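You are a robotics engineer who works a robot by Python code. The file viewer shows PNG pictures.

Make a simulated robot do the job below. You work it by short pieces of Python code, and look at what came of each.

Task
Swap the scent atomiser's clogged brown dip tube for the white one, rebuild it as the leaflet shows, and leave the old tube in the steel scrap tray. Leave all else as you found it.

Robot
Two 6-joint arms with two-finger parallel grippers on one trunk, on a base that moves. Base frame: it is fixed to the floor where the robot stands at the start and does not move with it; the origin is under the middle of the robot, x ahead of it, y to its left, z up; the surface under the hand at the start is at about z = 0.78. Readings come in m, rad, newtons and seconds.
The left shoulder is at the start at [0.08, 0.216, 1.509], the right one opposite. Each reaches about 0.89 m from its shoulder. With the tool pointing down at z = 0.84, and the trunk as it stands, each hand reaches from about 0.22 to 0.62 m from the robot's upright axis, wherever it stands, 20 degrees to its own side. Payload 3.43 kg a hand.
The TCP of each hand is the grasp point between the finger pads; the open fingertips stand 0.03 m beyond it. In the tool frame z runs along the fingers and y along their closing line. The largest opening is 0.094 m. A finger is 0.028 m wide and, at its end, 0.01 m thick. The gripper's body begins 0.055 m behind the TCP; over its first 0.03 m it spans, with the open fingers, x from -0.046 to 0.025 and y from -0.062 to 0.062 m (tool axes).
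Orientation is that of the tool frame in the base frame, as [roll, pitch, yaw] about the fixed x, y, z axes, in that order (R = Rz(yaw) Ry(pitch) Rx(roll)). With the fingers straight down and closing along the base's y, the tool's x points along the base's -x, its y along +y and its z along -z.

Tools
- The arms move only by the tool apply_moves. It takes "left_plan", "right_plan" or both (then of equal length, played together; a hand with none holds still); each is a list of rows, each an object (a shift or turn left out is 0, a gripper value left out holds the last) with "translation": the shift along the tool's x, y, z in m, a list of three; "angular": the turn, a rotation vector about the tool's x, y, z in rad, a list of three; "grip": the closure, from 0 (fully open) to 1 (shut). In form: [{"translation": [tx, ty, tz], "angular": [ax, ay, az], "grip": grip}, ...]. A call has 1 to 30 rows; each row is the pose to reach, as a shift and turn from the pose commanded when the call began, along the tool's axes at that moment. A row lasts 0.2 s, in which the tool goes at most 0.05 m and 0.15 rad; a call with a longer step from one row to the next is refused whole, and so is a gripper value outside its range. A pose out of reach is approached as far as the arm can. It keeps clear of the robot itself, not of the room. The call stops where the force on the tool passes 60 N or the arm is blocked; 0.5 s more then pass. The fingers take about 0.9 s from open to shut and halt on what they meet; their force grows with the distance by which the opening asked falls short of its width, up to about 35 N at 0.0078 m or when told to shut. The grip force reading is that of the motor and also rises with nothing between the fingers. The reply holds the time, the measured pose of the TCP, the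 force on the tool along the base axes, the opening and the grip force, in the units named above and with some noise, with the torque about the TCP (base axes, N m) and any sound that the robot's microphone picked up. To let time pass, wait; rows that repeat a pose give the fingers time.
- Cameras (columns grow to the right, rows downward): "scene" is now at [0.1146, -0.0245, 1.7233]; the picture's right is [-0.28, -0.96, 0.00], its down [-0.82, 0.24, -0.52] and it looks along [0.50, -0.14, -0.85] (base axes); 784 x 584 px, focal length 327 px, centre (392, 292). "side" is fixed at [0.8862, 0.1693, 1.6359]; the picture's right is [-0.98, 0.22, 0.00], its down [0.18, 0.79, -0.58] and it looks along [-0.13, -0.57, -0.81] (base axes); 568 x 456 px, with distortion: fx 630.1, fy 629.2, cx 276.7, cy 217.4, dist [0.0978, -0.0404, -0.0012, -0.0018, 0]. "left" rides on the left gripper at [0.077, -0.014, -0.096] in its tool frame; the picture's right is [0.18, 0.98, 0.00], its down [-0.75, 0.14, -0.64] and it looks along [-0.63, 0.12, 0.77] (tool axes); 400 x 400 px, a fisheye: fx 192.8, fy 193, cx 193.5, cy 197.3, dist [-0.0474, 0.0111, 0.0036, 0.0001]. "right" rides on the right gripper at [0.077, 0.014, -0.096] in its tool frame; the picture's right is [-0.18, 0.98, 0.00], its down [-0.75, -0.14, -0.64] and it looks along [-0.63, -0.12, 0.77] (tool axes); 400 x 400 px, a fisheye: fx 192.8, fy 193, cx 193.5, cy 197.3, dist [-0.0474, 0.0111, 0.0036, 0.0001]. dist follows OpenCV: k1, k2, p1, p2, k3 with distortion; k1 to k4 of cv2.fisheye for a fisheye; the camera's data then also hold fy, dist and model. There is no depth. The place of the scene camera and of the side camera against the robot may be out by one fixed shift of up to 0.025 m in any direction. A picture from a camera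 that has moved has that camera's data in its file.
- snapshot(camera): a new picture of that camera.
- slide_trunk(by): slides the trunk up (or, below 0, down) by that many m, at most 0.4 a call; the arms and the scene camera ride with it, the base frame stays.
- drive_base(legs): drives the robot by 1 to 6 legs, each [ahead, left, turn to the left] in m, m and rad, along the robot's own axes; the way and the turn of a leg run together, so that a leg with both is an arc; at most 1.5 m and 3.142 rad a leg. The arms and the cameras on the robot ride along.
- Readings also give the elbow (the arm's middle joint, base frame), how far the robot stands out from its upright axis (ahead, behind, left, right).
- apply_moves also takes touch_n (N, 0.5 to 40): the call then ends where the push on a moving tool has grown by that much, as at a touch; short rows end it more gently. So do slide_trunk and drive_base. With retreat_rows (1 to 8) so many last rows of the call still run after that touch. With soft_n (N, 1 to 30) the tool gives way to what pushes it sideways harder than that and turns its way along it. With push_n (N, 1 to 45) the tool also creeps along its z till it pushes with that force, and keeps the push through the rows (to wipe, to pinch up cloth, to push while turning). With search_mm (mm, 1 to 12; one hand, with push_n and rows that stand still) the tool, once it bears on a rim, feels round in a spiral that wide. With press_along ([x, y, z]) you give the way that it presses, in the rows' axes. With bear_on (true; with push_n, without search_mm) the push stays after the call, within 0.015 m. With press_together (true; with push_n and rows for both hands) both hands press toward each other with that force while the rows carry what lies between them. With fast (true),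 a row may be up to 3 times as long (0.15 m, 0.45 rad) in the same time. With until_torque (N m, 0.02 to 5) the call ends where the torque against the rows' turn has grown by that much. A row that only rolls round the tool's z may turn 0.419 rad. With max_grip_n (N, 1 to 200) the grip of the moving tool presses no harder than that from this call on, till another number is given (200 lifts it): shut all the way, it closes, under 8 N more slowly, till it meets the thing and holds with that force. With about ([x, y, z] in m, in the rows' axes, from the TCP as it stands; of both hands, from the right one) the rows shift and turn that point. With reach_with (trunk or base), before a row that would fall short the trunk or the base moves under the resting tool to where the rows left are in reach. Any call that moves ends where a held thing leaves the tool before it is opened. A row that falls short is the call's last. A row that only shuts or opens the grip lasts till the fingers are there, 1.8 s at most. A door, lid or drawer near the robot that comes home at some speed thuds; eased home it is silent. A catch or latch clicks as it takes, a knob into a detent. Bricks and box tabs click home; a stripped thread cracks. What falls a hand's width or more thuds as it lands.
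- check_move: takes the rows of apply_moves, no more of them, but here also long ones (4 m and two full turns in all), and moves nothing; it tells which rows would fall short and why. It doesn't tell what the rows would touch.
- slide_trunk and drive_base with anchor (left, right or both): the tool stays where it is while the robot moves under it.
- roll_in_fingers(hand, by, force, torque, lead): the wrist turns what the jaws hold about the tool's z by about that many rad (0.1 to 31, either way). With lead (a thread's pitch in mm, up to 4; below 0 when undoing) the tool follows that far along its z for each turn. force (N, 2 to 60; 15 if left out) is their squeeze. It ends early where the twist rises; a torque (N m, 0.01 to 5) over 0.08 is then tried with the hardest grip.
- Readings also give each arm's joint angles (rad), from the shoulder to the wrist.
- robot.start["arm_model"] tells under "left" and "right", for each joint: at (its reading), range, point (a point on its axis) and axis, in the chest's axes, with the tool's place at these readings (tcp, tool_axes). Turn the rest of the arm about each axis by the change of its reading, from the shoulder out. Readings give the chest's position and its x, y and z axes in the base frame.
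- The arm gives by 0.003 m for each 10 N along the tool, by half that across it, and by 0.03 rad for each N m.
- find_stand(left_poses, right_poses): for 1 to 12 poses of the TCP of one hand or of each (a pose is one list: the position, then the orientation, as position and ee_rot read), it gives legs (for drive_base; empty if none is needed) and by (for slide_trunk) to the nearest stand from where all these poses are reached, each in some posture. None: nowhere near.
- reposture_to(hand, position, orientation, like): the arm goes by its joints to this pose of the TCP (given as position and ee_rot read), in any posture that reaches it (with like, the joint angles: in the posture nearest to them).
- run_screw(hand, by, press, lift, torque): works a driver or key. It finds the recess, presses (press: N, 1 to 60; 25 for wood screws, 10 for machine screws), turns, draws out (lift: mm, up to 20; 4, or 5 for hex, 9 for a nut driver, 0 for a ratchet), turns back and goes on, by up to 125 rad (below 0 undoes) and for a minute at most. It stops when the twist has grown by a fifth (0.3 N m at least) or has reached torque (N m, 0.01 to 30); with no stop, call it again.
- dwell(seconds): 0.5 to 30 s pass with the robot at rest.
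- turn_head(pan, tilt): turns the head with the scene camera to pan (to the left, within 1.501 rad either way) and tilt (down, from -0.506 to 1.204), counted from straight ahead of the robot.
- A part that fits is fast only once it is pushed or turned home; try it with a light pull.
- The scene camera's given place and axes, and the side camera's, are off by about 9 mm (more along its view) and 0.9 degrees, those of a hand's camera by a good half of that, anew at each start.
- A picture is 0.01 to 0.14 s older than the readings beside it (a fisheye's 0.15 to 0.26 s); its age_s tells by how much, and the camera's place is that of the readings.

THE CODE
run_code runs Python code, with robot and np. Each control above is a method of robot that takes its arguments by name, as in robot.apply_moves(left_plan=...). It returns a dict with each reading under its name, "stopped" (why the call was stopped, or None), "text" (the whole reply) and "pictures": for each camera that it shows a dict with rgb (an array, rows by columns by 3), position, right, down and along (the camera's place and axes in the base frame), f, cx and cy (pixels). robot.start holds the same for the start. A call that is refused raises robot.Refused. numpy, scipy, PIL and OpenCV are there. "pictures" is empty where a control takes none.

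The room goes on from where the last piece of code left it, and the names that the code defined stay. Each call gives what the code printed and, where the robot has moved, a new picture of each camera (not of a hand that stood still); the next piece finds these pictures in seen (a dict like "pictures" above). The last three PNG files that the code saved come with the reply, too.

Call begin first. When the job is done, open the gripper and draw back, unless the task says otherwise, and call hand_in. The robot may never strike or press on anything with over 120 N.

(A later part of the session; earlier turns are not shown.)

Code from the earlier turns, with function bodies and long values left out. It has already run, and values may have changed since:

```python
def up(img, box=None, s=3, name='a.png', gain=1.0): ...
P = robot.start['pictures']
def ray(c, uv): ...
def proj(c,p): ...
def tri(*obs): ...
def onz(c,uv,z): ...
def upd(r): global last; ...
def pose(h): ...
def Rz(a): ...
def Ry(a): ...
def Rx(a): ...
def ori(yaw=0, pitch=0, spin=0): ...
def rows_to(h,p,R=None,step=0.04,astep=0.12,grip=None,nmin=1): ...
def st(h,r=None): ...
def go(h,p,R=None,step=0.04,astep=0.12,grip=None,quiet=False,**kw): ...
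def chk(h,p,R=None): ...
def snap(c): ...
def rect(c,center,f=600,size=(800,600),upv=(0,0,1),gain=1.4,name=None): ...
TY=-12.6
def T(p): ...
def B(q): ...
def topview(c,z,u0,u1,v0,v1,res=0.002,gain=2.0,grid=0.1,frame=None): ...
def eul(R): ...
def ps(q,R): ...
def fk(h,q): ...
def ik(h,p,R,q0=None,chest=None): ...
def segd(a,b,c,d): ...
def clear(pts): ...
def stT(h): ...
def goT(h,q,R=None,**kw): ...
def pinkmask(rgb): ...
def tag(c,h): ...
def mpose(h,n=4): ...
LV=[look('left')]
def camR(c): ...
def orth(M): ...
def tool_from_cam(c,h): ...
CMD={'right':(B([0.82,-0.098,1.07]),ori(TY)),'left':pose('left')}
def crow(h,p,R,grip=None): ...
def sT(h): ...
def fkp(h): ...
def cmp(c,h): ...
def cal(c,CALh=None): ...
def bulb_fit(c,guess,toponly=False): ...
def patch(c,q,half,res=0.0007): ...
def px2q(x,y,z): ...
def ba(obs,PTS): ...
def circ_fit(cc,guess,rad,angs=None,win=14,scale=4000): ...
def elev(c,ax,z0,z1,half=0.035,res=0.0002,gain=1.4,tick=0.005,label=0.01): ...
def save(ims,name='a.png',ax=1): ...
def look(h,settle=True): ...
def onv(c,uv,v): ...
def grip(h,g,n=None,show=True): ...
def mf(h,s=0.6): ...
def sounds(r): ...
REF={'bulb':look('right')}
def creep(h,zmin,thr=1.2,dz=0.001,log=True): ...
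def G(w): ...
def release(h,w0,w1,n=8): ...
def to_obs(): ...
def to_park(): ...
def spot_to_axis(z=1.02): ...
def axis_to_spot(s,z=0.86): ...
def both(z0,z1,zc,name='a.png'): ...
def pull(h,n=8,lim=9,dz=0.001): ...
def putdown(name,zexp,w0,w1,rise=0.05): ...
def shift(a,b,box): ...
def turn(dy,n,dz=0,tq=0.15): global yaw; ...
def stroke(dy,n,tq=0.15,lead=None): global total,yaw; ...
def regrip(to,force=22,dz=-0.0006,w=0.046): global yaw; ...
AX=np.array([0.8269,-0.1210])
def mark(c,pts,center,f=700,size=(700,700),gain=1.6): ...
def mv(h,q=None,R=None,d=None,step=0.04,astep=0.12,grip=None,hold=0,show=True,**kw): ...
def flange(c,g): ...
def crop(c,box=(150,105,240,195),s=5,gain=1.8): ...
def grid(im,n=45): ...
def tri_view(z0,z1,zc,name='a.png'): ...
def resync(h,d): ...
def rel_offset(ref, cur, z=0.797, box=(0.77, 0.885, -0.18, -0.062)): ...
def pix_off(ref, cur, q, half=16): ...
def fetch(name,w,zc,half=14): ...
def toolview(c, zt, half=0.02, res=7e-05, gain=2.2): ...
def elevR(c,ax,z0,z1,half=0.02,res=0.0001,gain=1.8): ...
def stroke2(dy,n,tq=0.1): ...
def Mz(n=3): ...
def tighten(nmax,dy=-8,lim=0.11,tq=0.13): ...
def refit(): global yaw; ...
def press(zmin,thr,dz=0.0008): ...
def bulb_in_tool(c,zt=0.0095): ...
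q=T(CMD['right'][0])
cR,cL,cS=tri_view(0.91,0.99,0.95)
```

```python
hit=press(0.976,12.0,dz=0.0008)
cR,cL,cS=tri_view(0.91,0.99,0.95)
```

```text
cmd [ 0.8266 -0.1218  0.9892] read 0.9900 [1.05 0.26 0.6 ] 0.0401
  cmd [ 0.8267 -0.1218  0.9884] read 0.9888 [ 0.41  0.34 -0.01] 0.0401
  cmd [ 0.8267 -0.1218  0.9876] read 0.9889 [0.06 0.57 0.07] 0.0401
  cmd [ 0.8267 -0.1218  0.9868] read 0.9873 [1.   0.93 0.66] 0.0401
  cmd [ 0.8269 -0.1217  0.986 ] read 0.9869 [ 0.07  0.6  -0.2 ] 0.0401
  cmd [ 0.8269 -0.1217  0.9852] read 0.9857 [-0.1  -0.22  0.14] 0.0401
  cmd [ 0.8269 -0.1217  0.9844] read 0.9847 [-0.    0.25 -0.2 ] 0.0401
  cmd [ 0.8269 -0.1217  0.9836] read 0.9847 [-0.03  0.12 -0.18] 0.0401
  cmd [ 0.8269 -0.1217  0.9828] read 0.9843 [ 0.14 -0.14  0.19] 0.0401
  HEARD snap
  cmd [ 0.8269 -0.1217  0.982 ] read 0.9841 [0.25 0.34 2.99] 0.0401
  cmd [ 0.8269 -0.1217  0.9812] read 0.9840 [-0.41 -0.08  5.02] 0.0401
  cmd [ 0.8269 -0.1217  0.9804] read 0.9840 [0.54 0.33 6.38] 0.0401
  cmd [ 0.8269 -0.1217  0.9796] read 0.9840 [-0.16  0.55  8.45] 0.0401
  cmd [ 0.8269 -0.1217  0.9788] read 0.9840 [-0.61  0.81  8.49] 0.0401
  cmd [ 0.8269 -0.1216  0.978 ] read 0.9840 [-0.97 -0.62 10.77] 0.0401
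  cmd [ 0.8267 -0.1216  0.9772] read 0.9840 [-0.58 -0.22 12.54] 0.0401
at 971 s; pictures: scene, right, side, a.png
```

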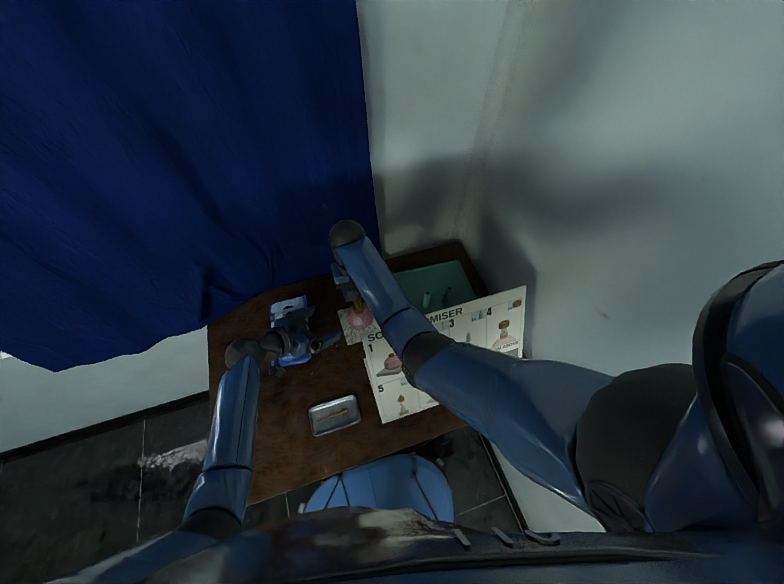

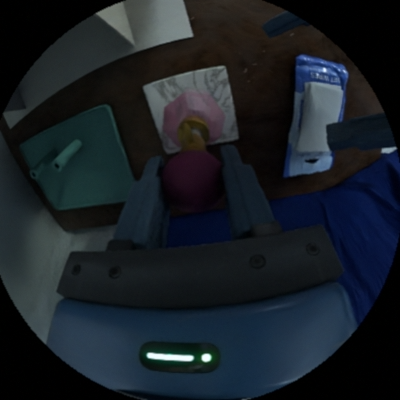

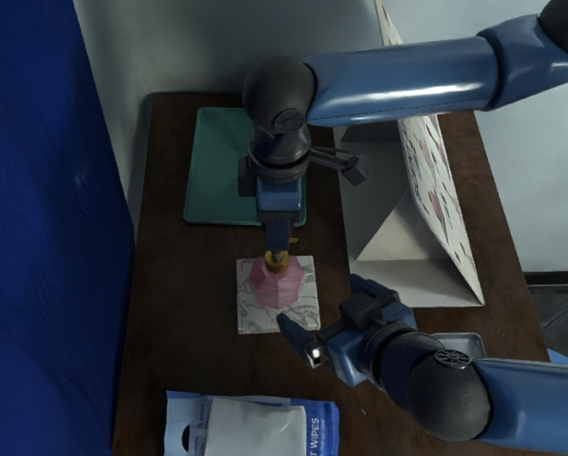

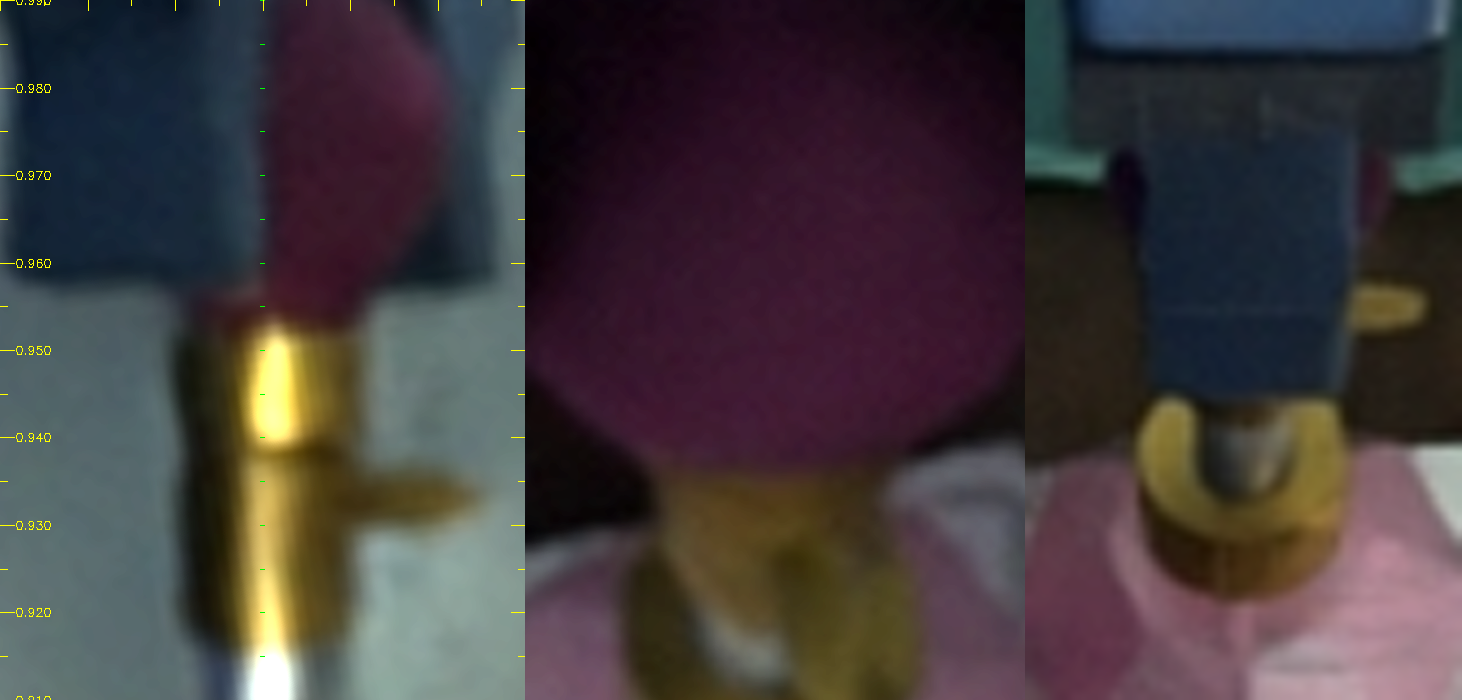

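```python
import inspect
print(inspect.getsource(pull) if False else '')
r=mv('right',[0.8267,-0.1216,0.983],step=0.002,hold=3)
print(r['text'] if isinstance(r,dict) else r)
print(CMD)
```

```text
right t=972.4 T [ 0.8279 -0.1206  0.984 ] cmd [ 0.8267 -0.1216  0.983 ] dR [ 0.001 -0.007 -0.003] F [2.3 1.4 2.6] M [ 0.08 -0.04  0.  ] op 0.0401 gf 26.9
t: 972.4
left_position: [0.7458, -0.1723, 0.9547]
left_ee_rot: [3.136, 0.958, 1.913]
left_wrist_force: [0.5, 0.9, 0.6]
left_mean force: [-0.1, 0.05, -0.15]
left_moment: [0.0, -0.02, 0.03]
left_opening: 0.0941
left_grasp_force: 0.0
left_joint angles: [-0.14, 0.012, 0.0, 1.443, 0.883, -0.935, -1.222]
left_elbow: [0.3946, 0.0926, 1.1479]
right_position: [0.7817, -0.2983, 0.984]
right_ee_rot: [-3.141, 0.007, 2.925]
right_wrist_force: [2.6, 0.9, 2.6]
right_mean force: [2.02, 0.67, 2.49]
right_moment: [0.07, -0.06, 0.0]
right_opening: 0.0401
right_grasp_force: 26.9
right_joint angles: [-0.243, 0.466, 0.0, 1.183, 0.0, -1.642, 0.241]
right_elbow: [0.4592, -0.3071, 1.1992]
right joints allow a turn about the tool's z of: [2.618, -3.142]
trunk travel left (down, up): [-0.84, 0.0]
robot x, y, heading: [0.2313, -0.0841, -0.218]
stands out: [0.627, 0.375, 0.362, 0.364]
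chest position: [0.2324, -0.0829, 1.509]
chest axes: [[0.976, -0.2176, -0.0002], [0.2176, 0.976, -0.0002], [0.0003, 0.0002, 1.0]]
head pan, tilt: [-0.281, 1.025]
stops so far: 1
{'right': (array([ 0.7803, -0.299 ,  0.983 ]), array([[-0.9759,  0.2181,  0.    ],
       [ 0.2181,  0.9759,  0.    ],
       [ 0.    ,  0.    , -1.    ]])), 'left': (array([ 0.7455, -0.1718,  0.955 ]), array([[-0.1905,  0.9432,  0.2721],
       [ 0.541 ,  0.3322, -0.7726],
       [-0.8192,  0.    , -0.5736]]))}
at 972 s; pictures: scene, side
```

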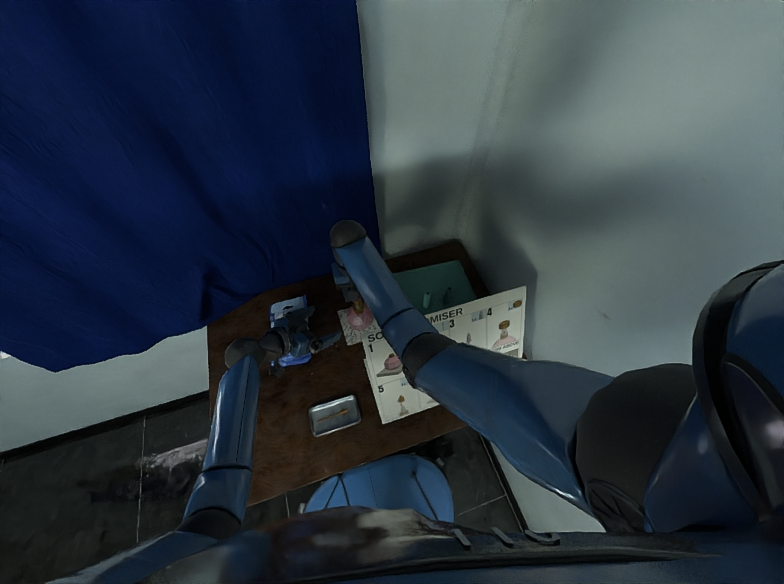

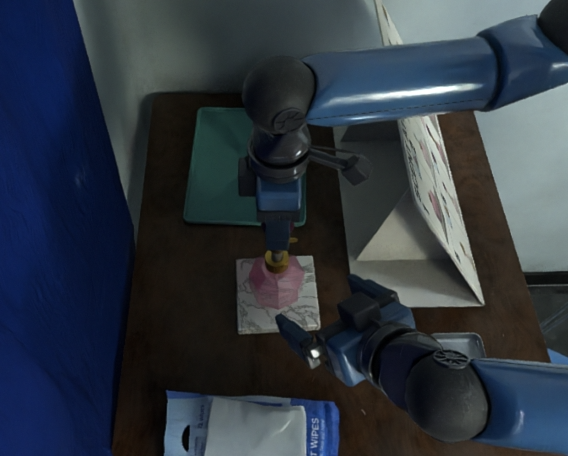

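```python
z=0.983
for i in range(6):
    z+=0.0005
    r=mv('right',[0.8267,-0.1216,z],step=0.002,hold=3,show=False)
    f=r['right_mean force']; print(round(z,4), np.round(T(r['right_position']),4), f, r.get('stopped'), [l for l in r['text'].split('\n') if 'sound' in l or 'hear' in l])
    if f[2]<-1.2: break
```

```text
0.9835 [ 0.8278 -0.1207  0.984 ] [2.53, 0.75, 0.95] None []
0.984 [ 0.8278 -0.1207  0.984 ] [2.46, 1.14, 1.17] None []
0.9845 [ 0.8277 -0.1208  0.984 ] [2.57, 0.55, 0.84] None []
0.985 [ 0.8276 -0.1208  0.984 ] [2.96, 1.01, -0.94] None []
0.9855 [ 0.8278 -0.1206  0.984 ] [1.05, 0.76, -0.96] None []
0.986 [ 0.828  -0.1206  0.9841] [-0.18, 0.29, -4.11] None []
at 978 s; pictures: scene, side
```

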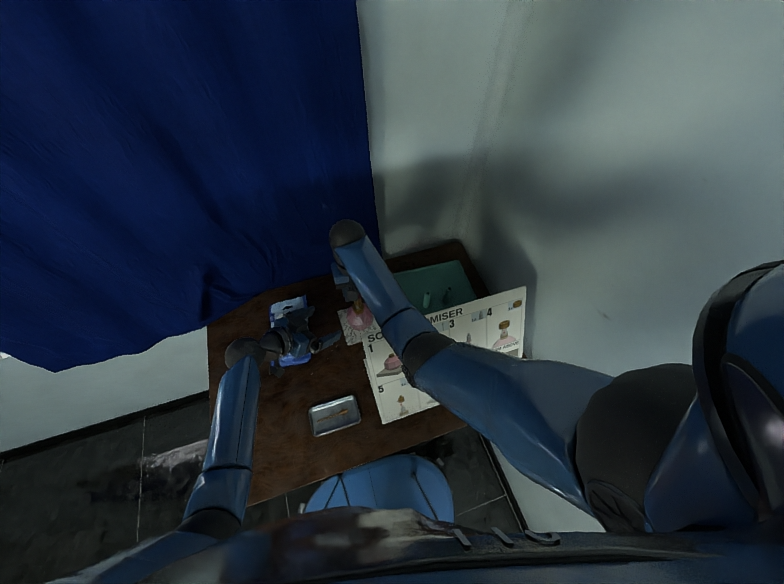

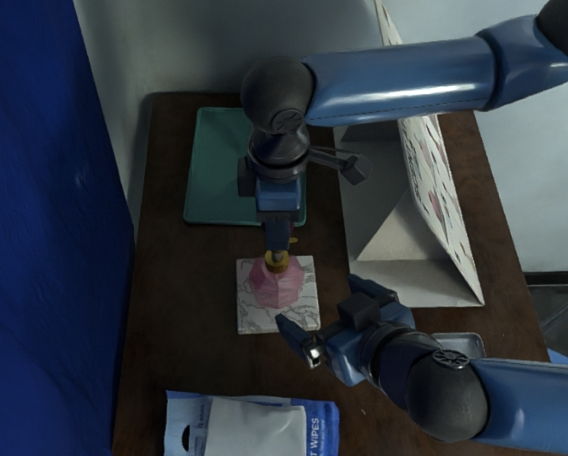

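```python
r=mv('right',[0.8267,-0.1216,0.9795],step=0.002,hold=3)
r=mv('right',[0.8272,-0.1212,0.9835],step=0.002,hold=3)
r=release('right',0.0401,0.07)
print(r['text'] if isinstance(r,dict) else r)
```

```text
right t=979.3 T [ 0.8281 -0.1204  0.984 ] cmd [ 0.8267 -0.1216  0.9795] dR [ 0.003 -0.001 -0.   ] F [-2.7 -0.3  7.3] M [-0.06  0.19 -0.01] op 0.0401 gf 26.9
right t=980.6 T [ 0.8281 -0.1205  0.984 ] cmd [ 0.8272 -0.1212  0.9835] dR [ 0.001 -0.    -0.002] F [-1.6 -0.9 -0.1] M [-0.    0.06 -0.02] op 0.0401 gf 26.8
right t=982.6 T [ 0.8275 -0.1209  0.9838] cmd [ 0.8272 -0.1212  0.9835] dR [ 0.004  0.001 -0.002] F [-0.1 -0.4 -0.7] M [ 0.    0.03 -0.02] op 0.0704 gf 0.1
None
at 983 s; pictures: scene, right, side
```

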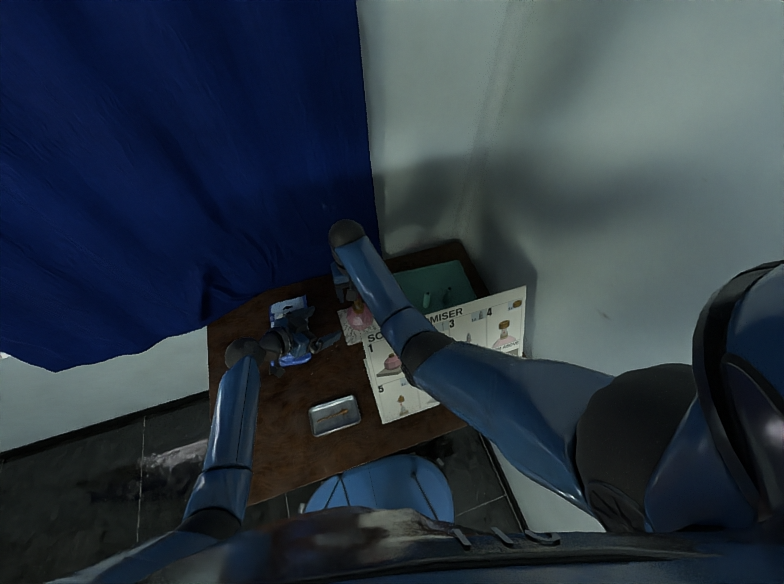

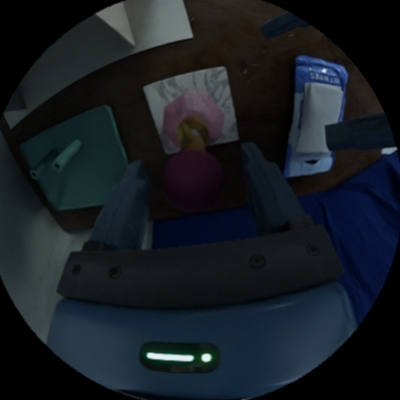

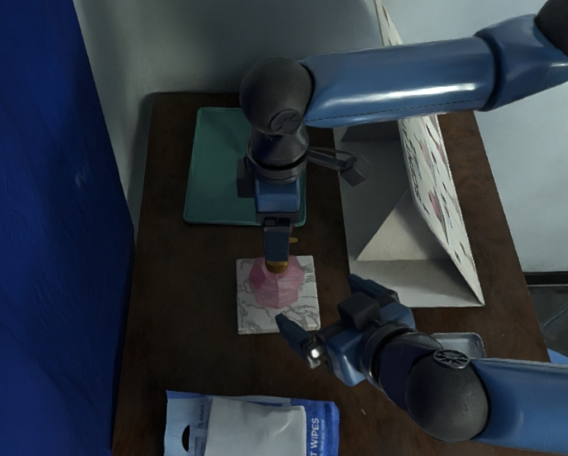

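```python
r=mv('right',[AX[0],AX[1],1.07],step=0.01)
r=mv('right',[AX[0],AX[1],1.08],step=0.01,grip=0,hold=3)
c=look('left')
a=elev(LV[0],AX,0.79,1.02); b=elev(c,AX,0.79,1.02)
save([a,b],'final_cmp.png')
```

```text
right t=984.8 T [ 0.8268 -0.1202  1.0699] cmd [ 0.8269 -0.121   1.07  ] dR [ 0.004 -0.001 -0.   ] F [0.1 0.3 0.1] M [ 0.04 -0.   -0.01] op 0.0704 gf 0.1
right t=985.6 T [ 0.8279 -0.1221  1.0794] cmd [ 0.8269 -0.121   1.08  ] dR [ 0.004  0.001 -0.002] F [ 0.1 -0.1  0. ] M [ 0.05  0.03 -0.01] op 0.0941 gf 0.1
at 986 s; pictures: scene, right, side, final_cmp.png
```

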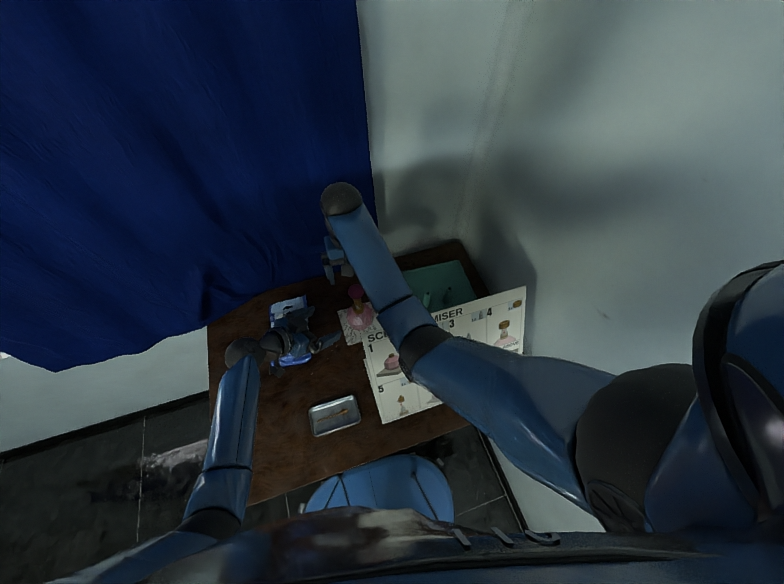

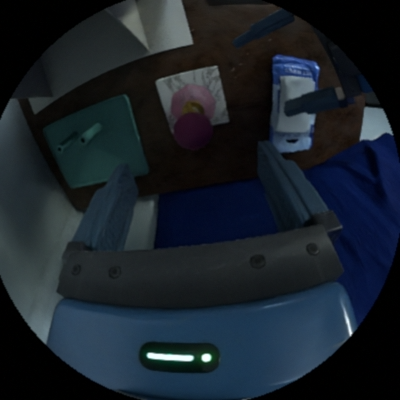

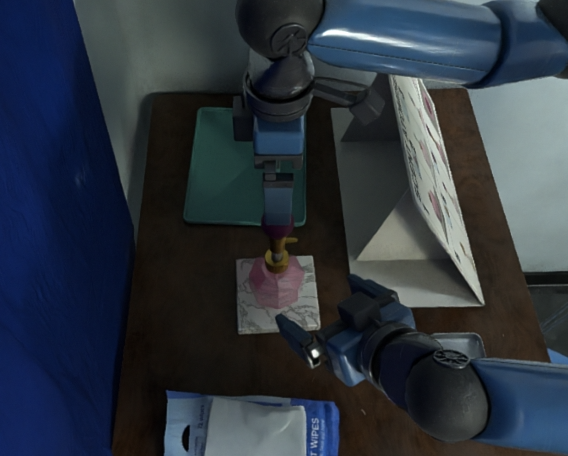

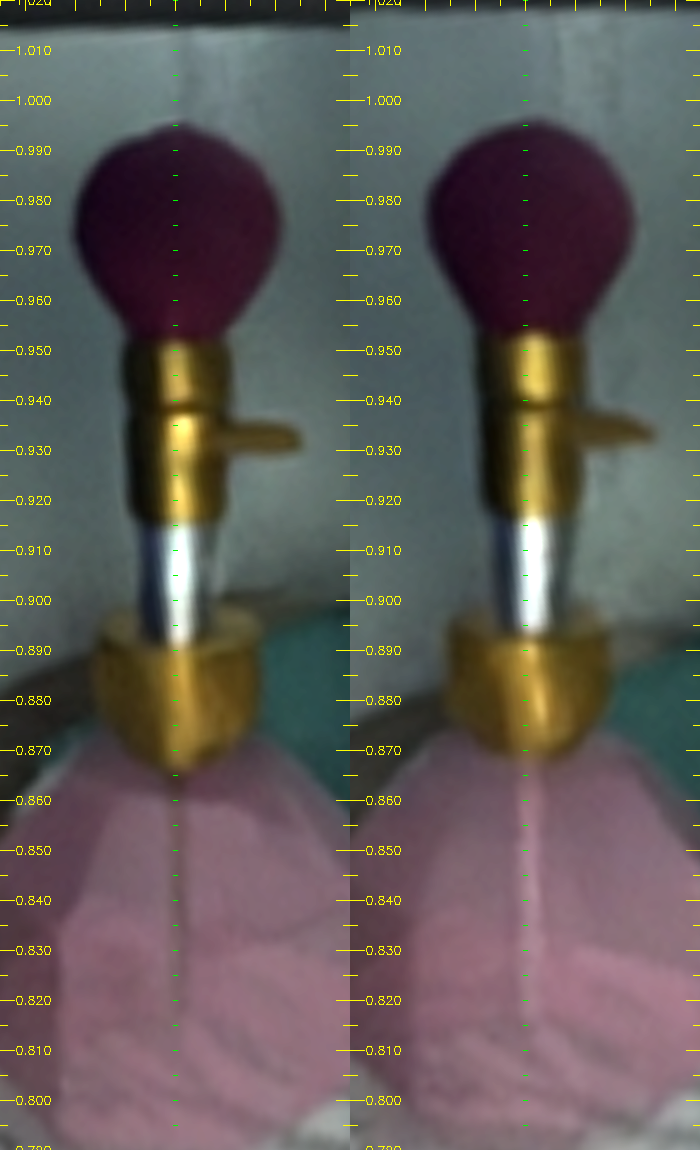

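```python
to_park()
r=mv('right',[0.80,-0.25,1.12],ori(TY,10))
r=mv('right',[0.70,-0.28,1.17],ori(TY,35))
s=snap('side')
from PIL import Image
im=np.hstack([P['side']['rgb'],s['rgb']])
Image.fromarray(im).resize((im.shape[1]*3//2,im.shape[0]*3//2),Image.LANCZOS).save('side_cmp.png')
```

```text
left t=988.9 T [0.7157 0.2993 1.02  ] cmd [0.72 0.3  1.02] dR [-0.003 -0.004 -0.003] F [-0.4  0.2 -0.9] M [-0.01  0.02  0.01] op 0.0941 gf 0.0
right t=990.2 T [ 0.7994 -0.2524  1.1189] cmd [ 0.8  -0.25  1.12] dR [-0.006 -0.006 -0.003] F [0.1 0.1 1.2] M [ 0.03 -0.07  0.01] op 0.0941 gf 0.1
right t=991.6 T [ 0.6996 -0.2798  1.1699] cmd [ 0.7  -0.28  1.17] dR [-0.003 -0.003 -0.005] F [-0.4  0.4 -0.9] M [ 0.01 -0.06  0.  ] op 0.0941 gf 0.2
at 992 s; pictures: scene, right, left, side, side_cmp.png
```

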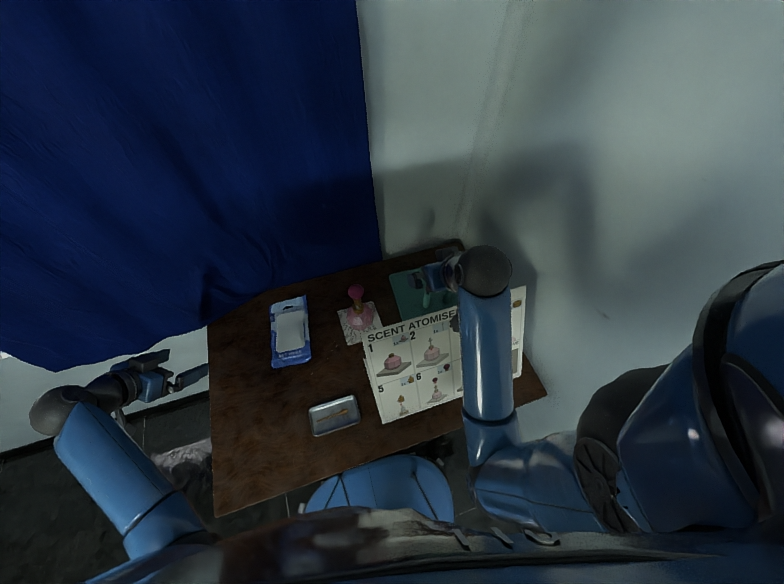

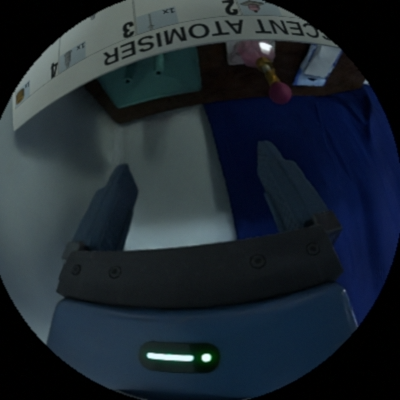

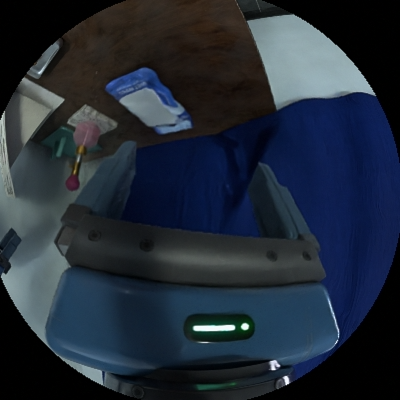

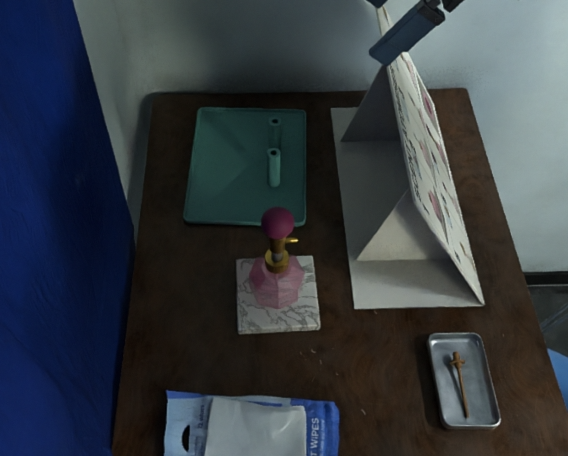

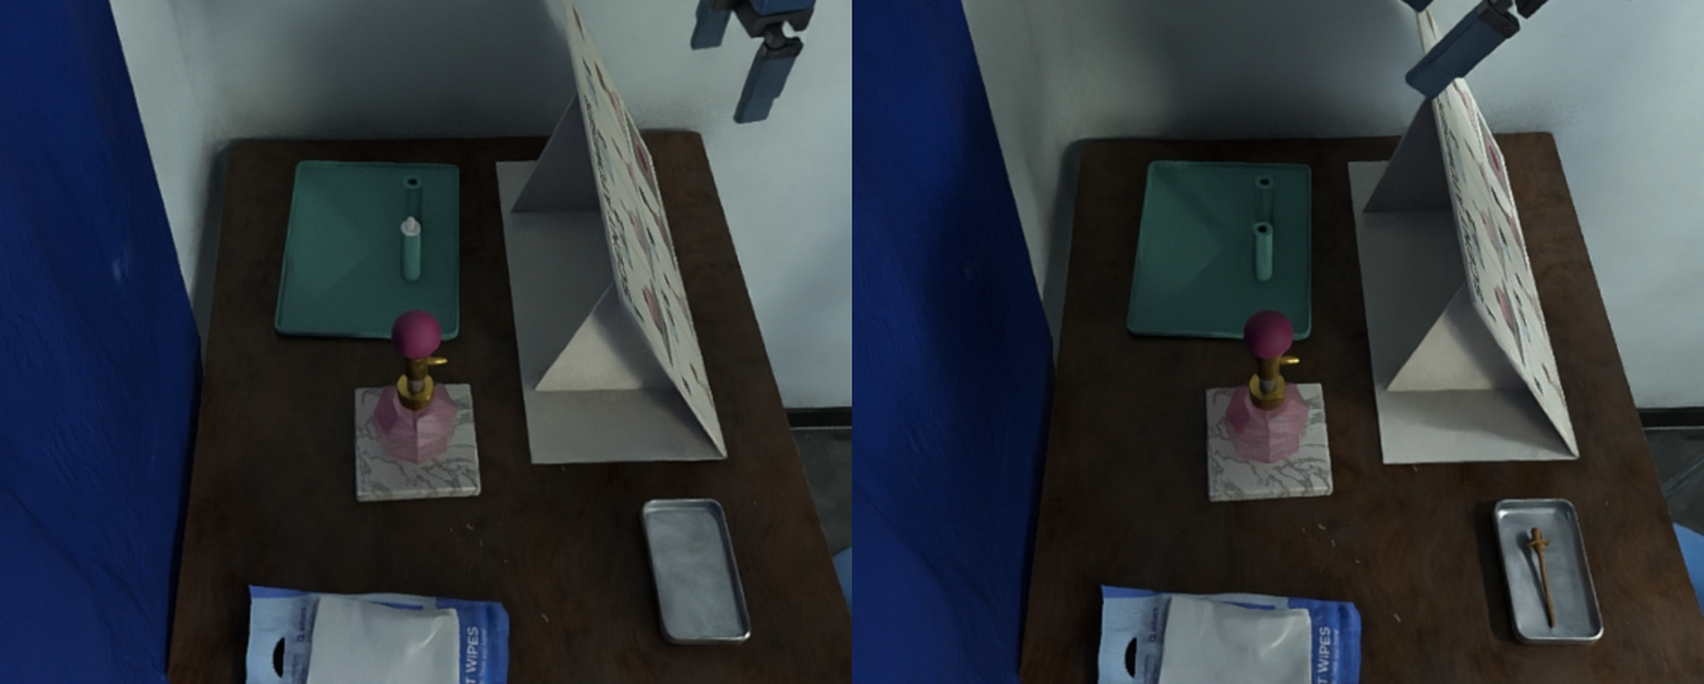

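Request:
hand_in()

```text
Handed in.
```

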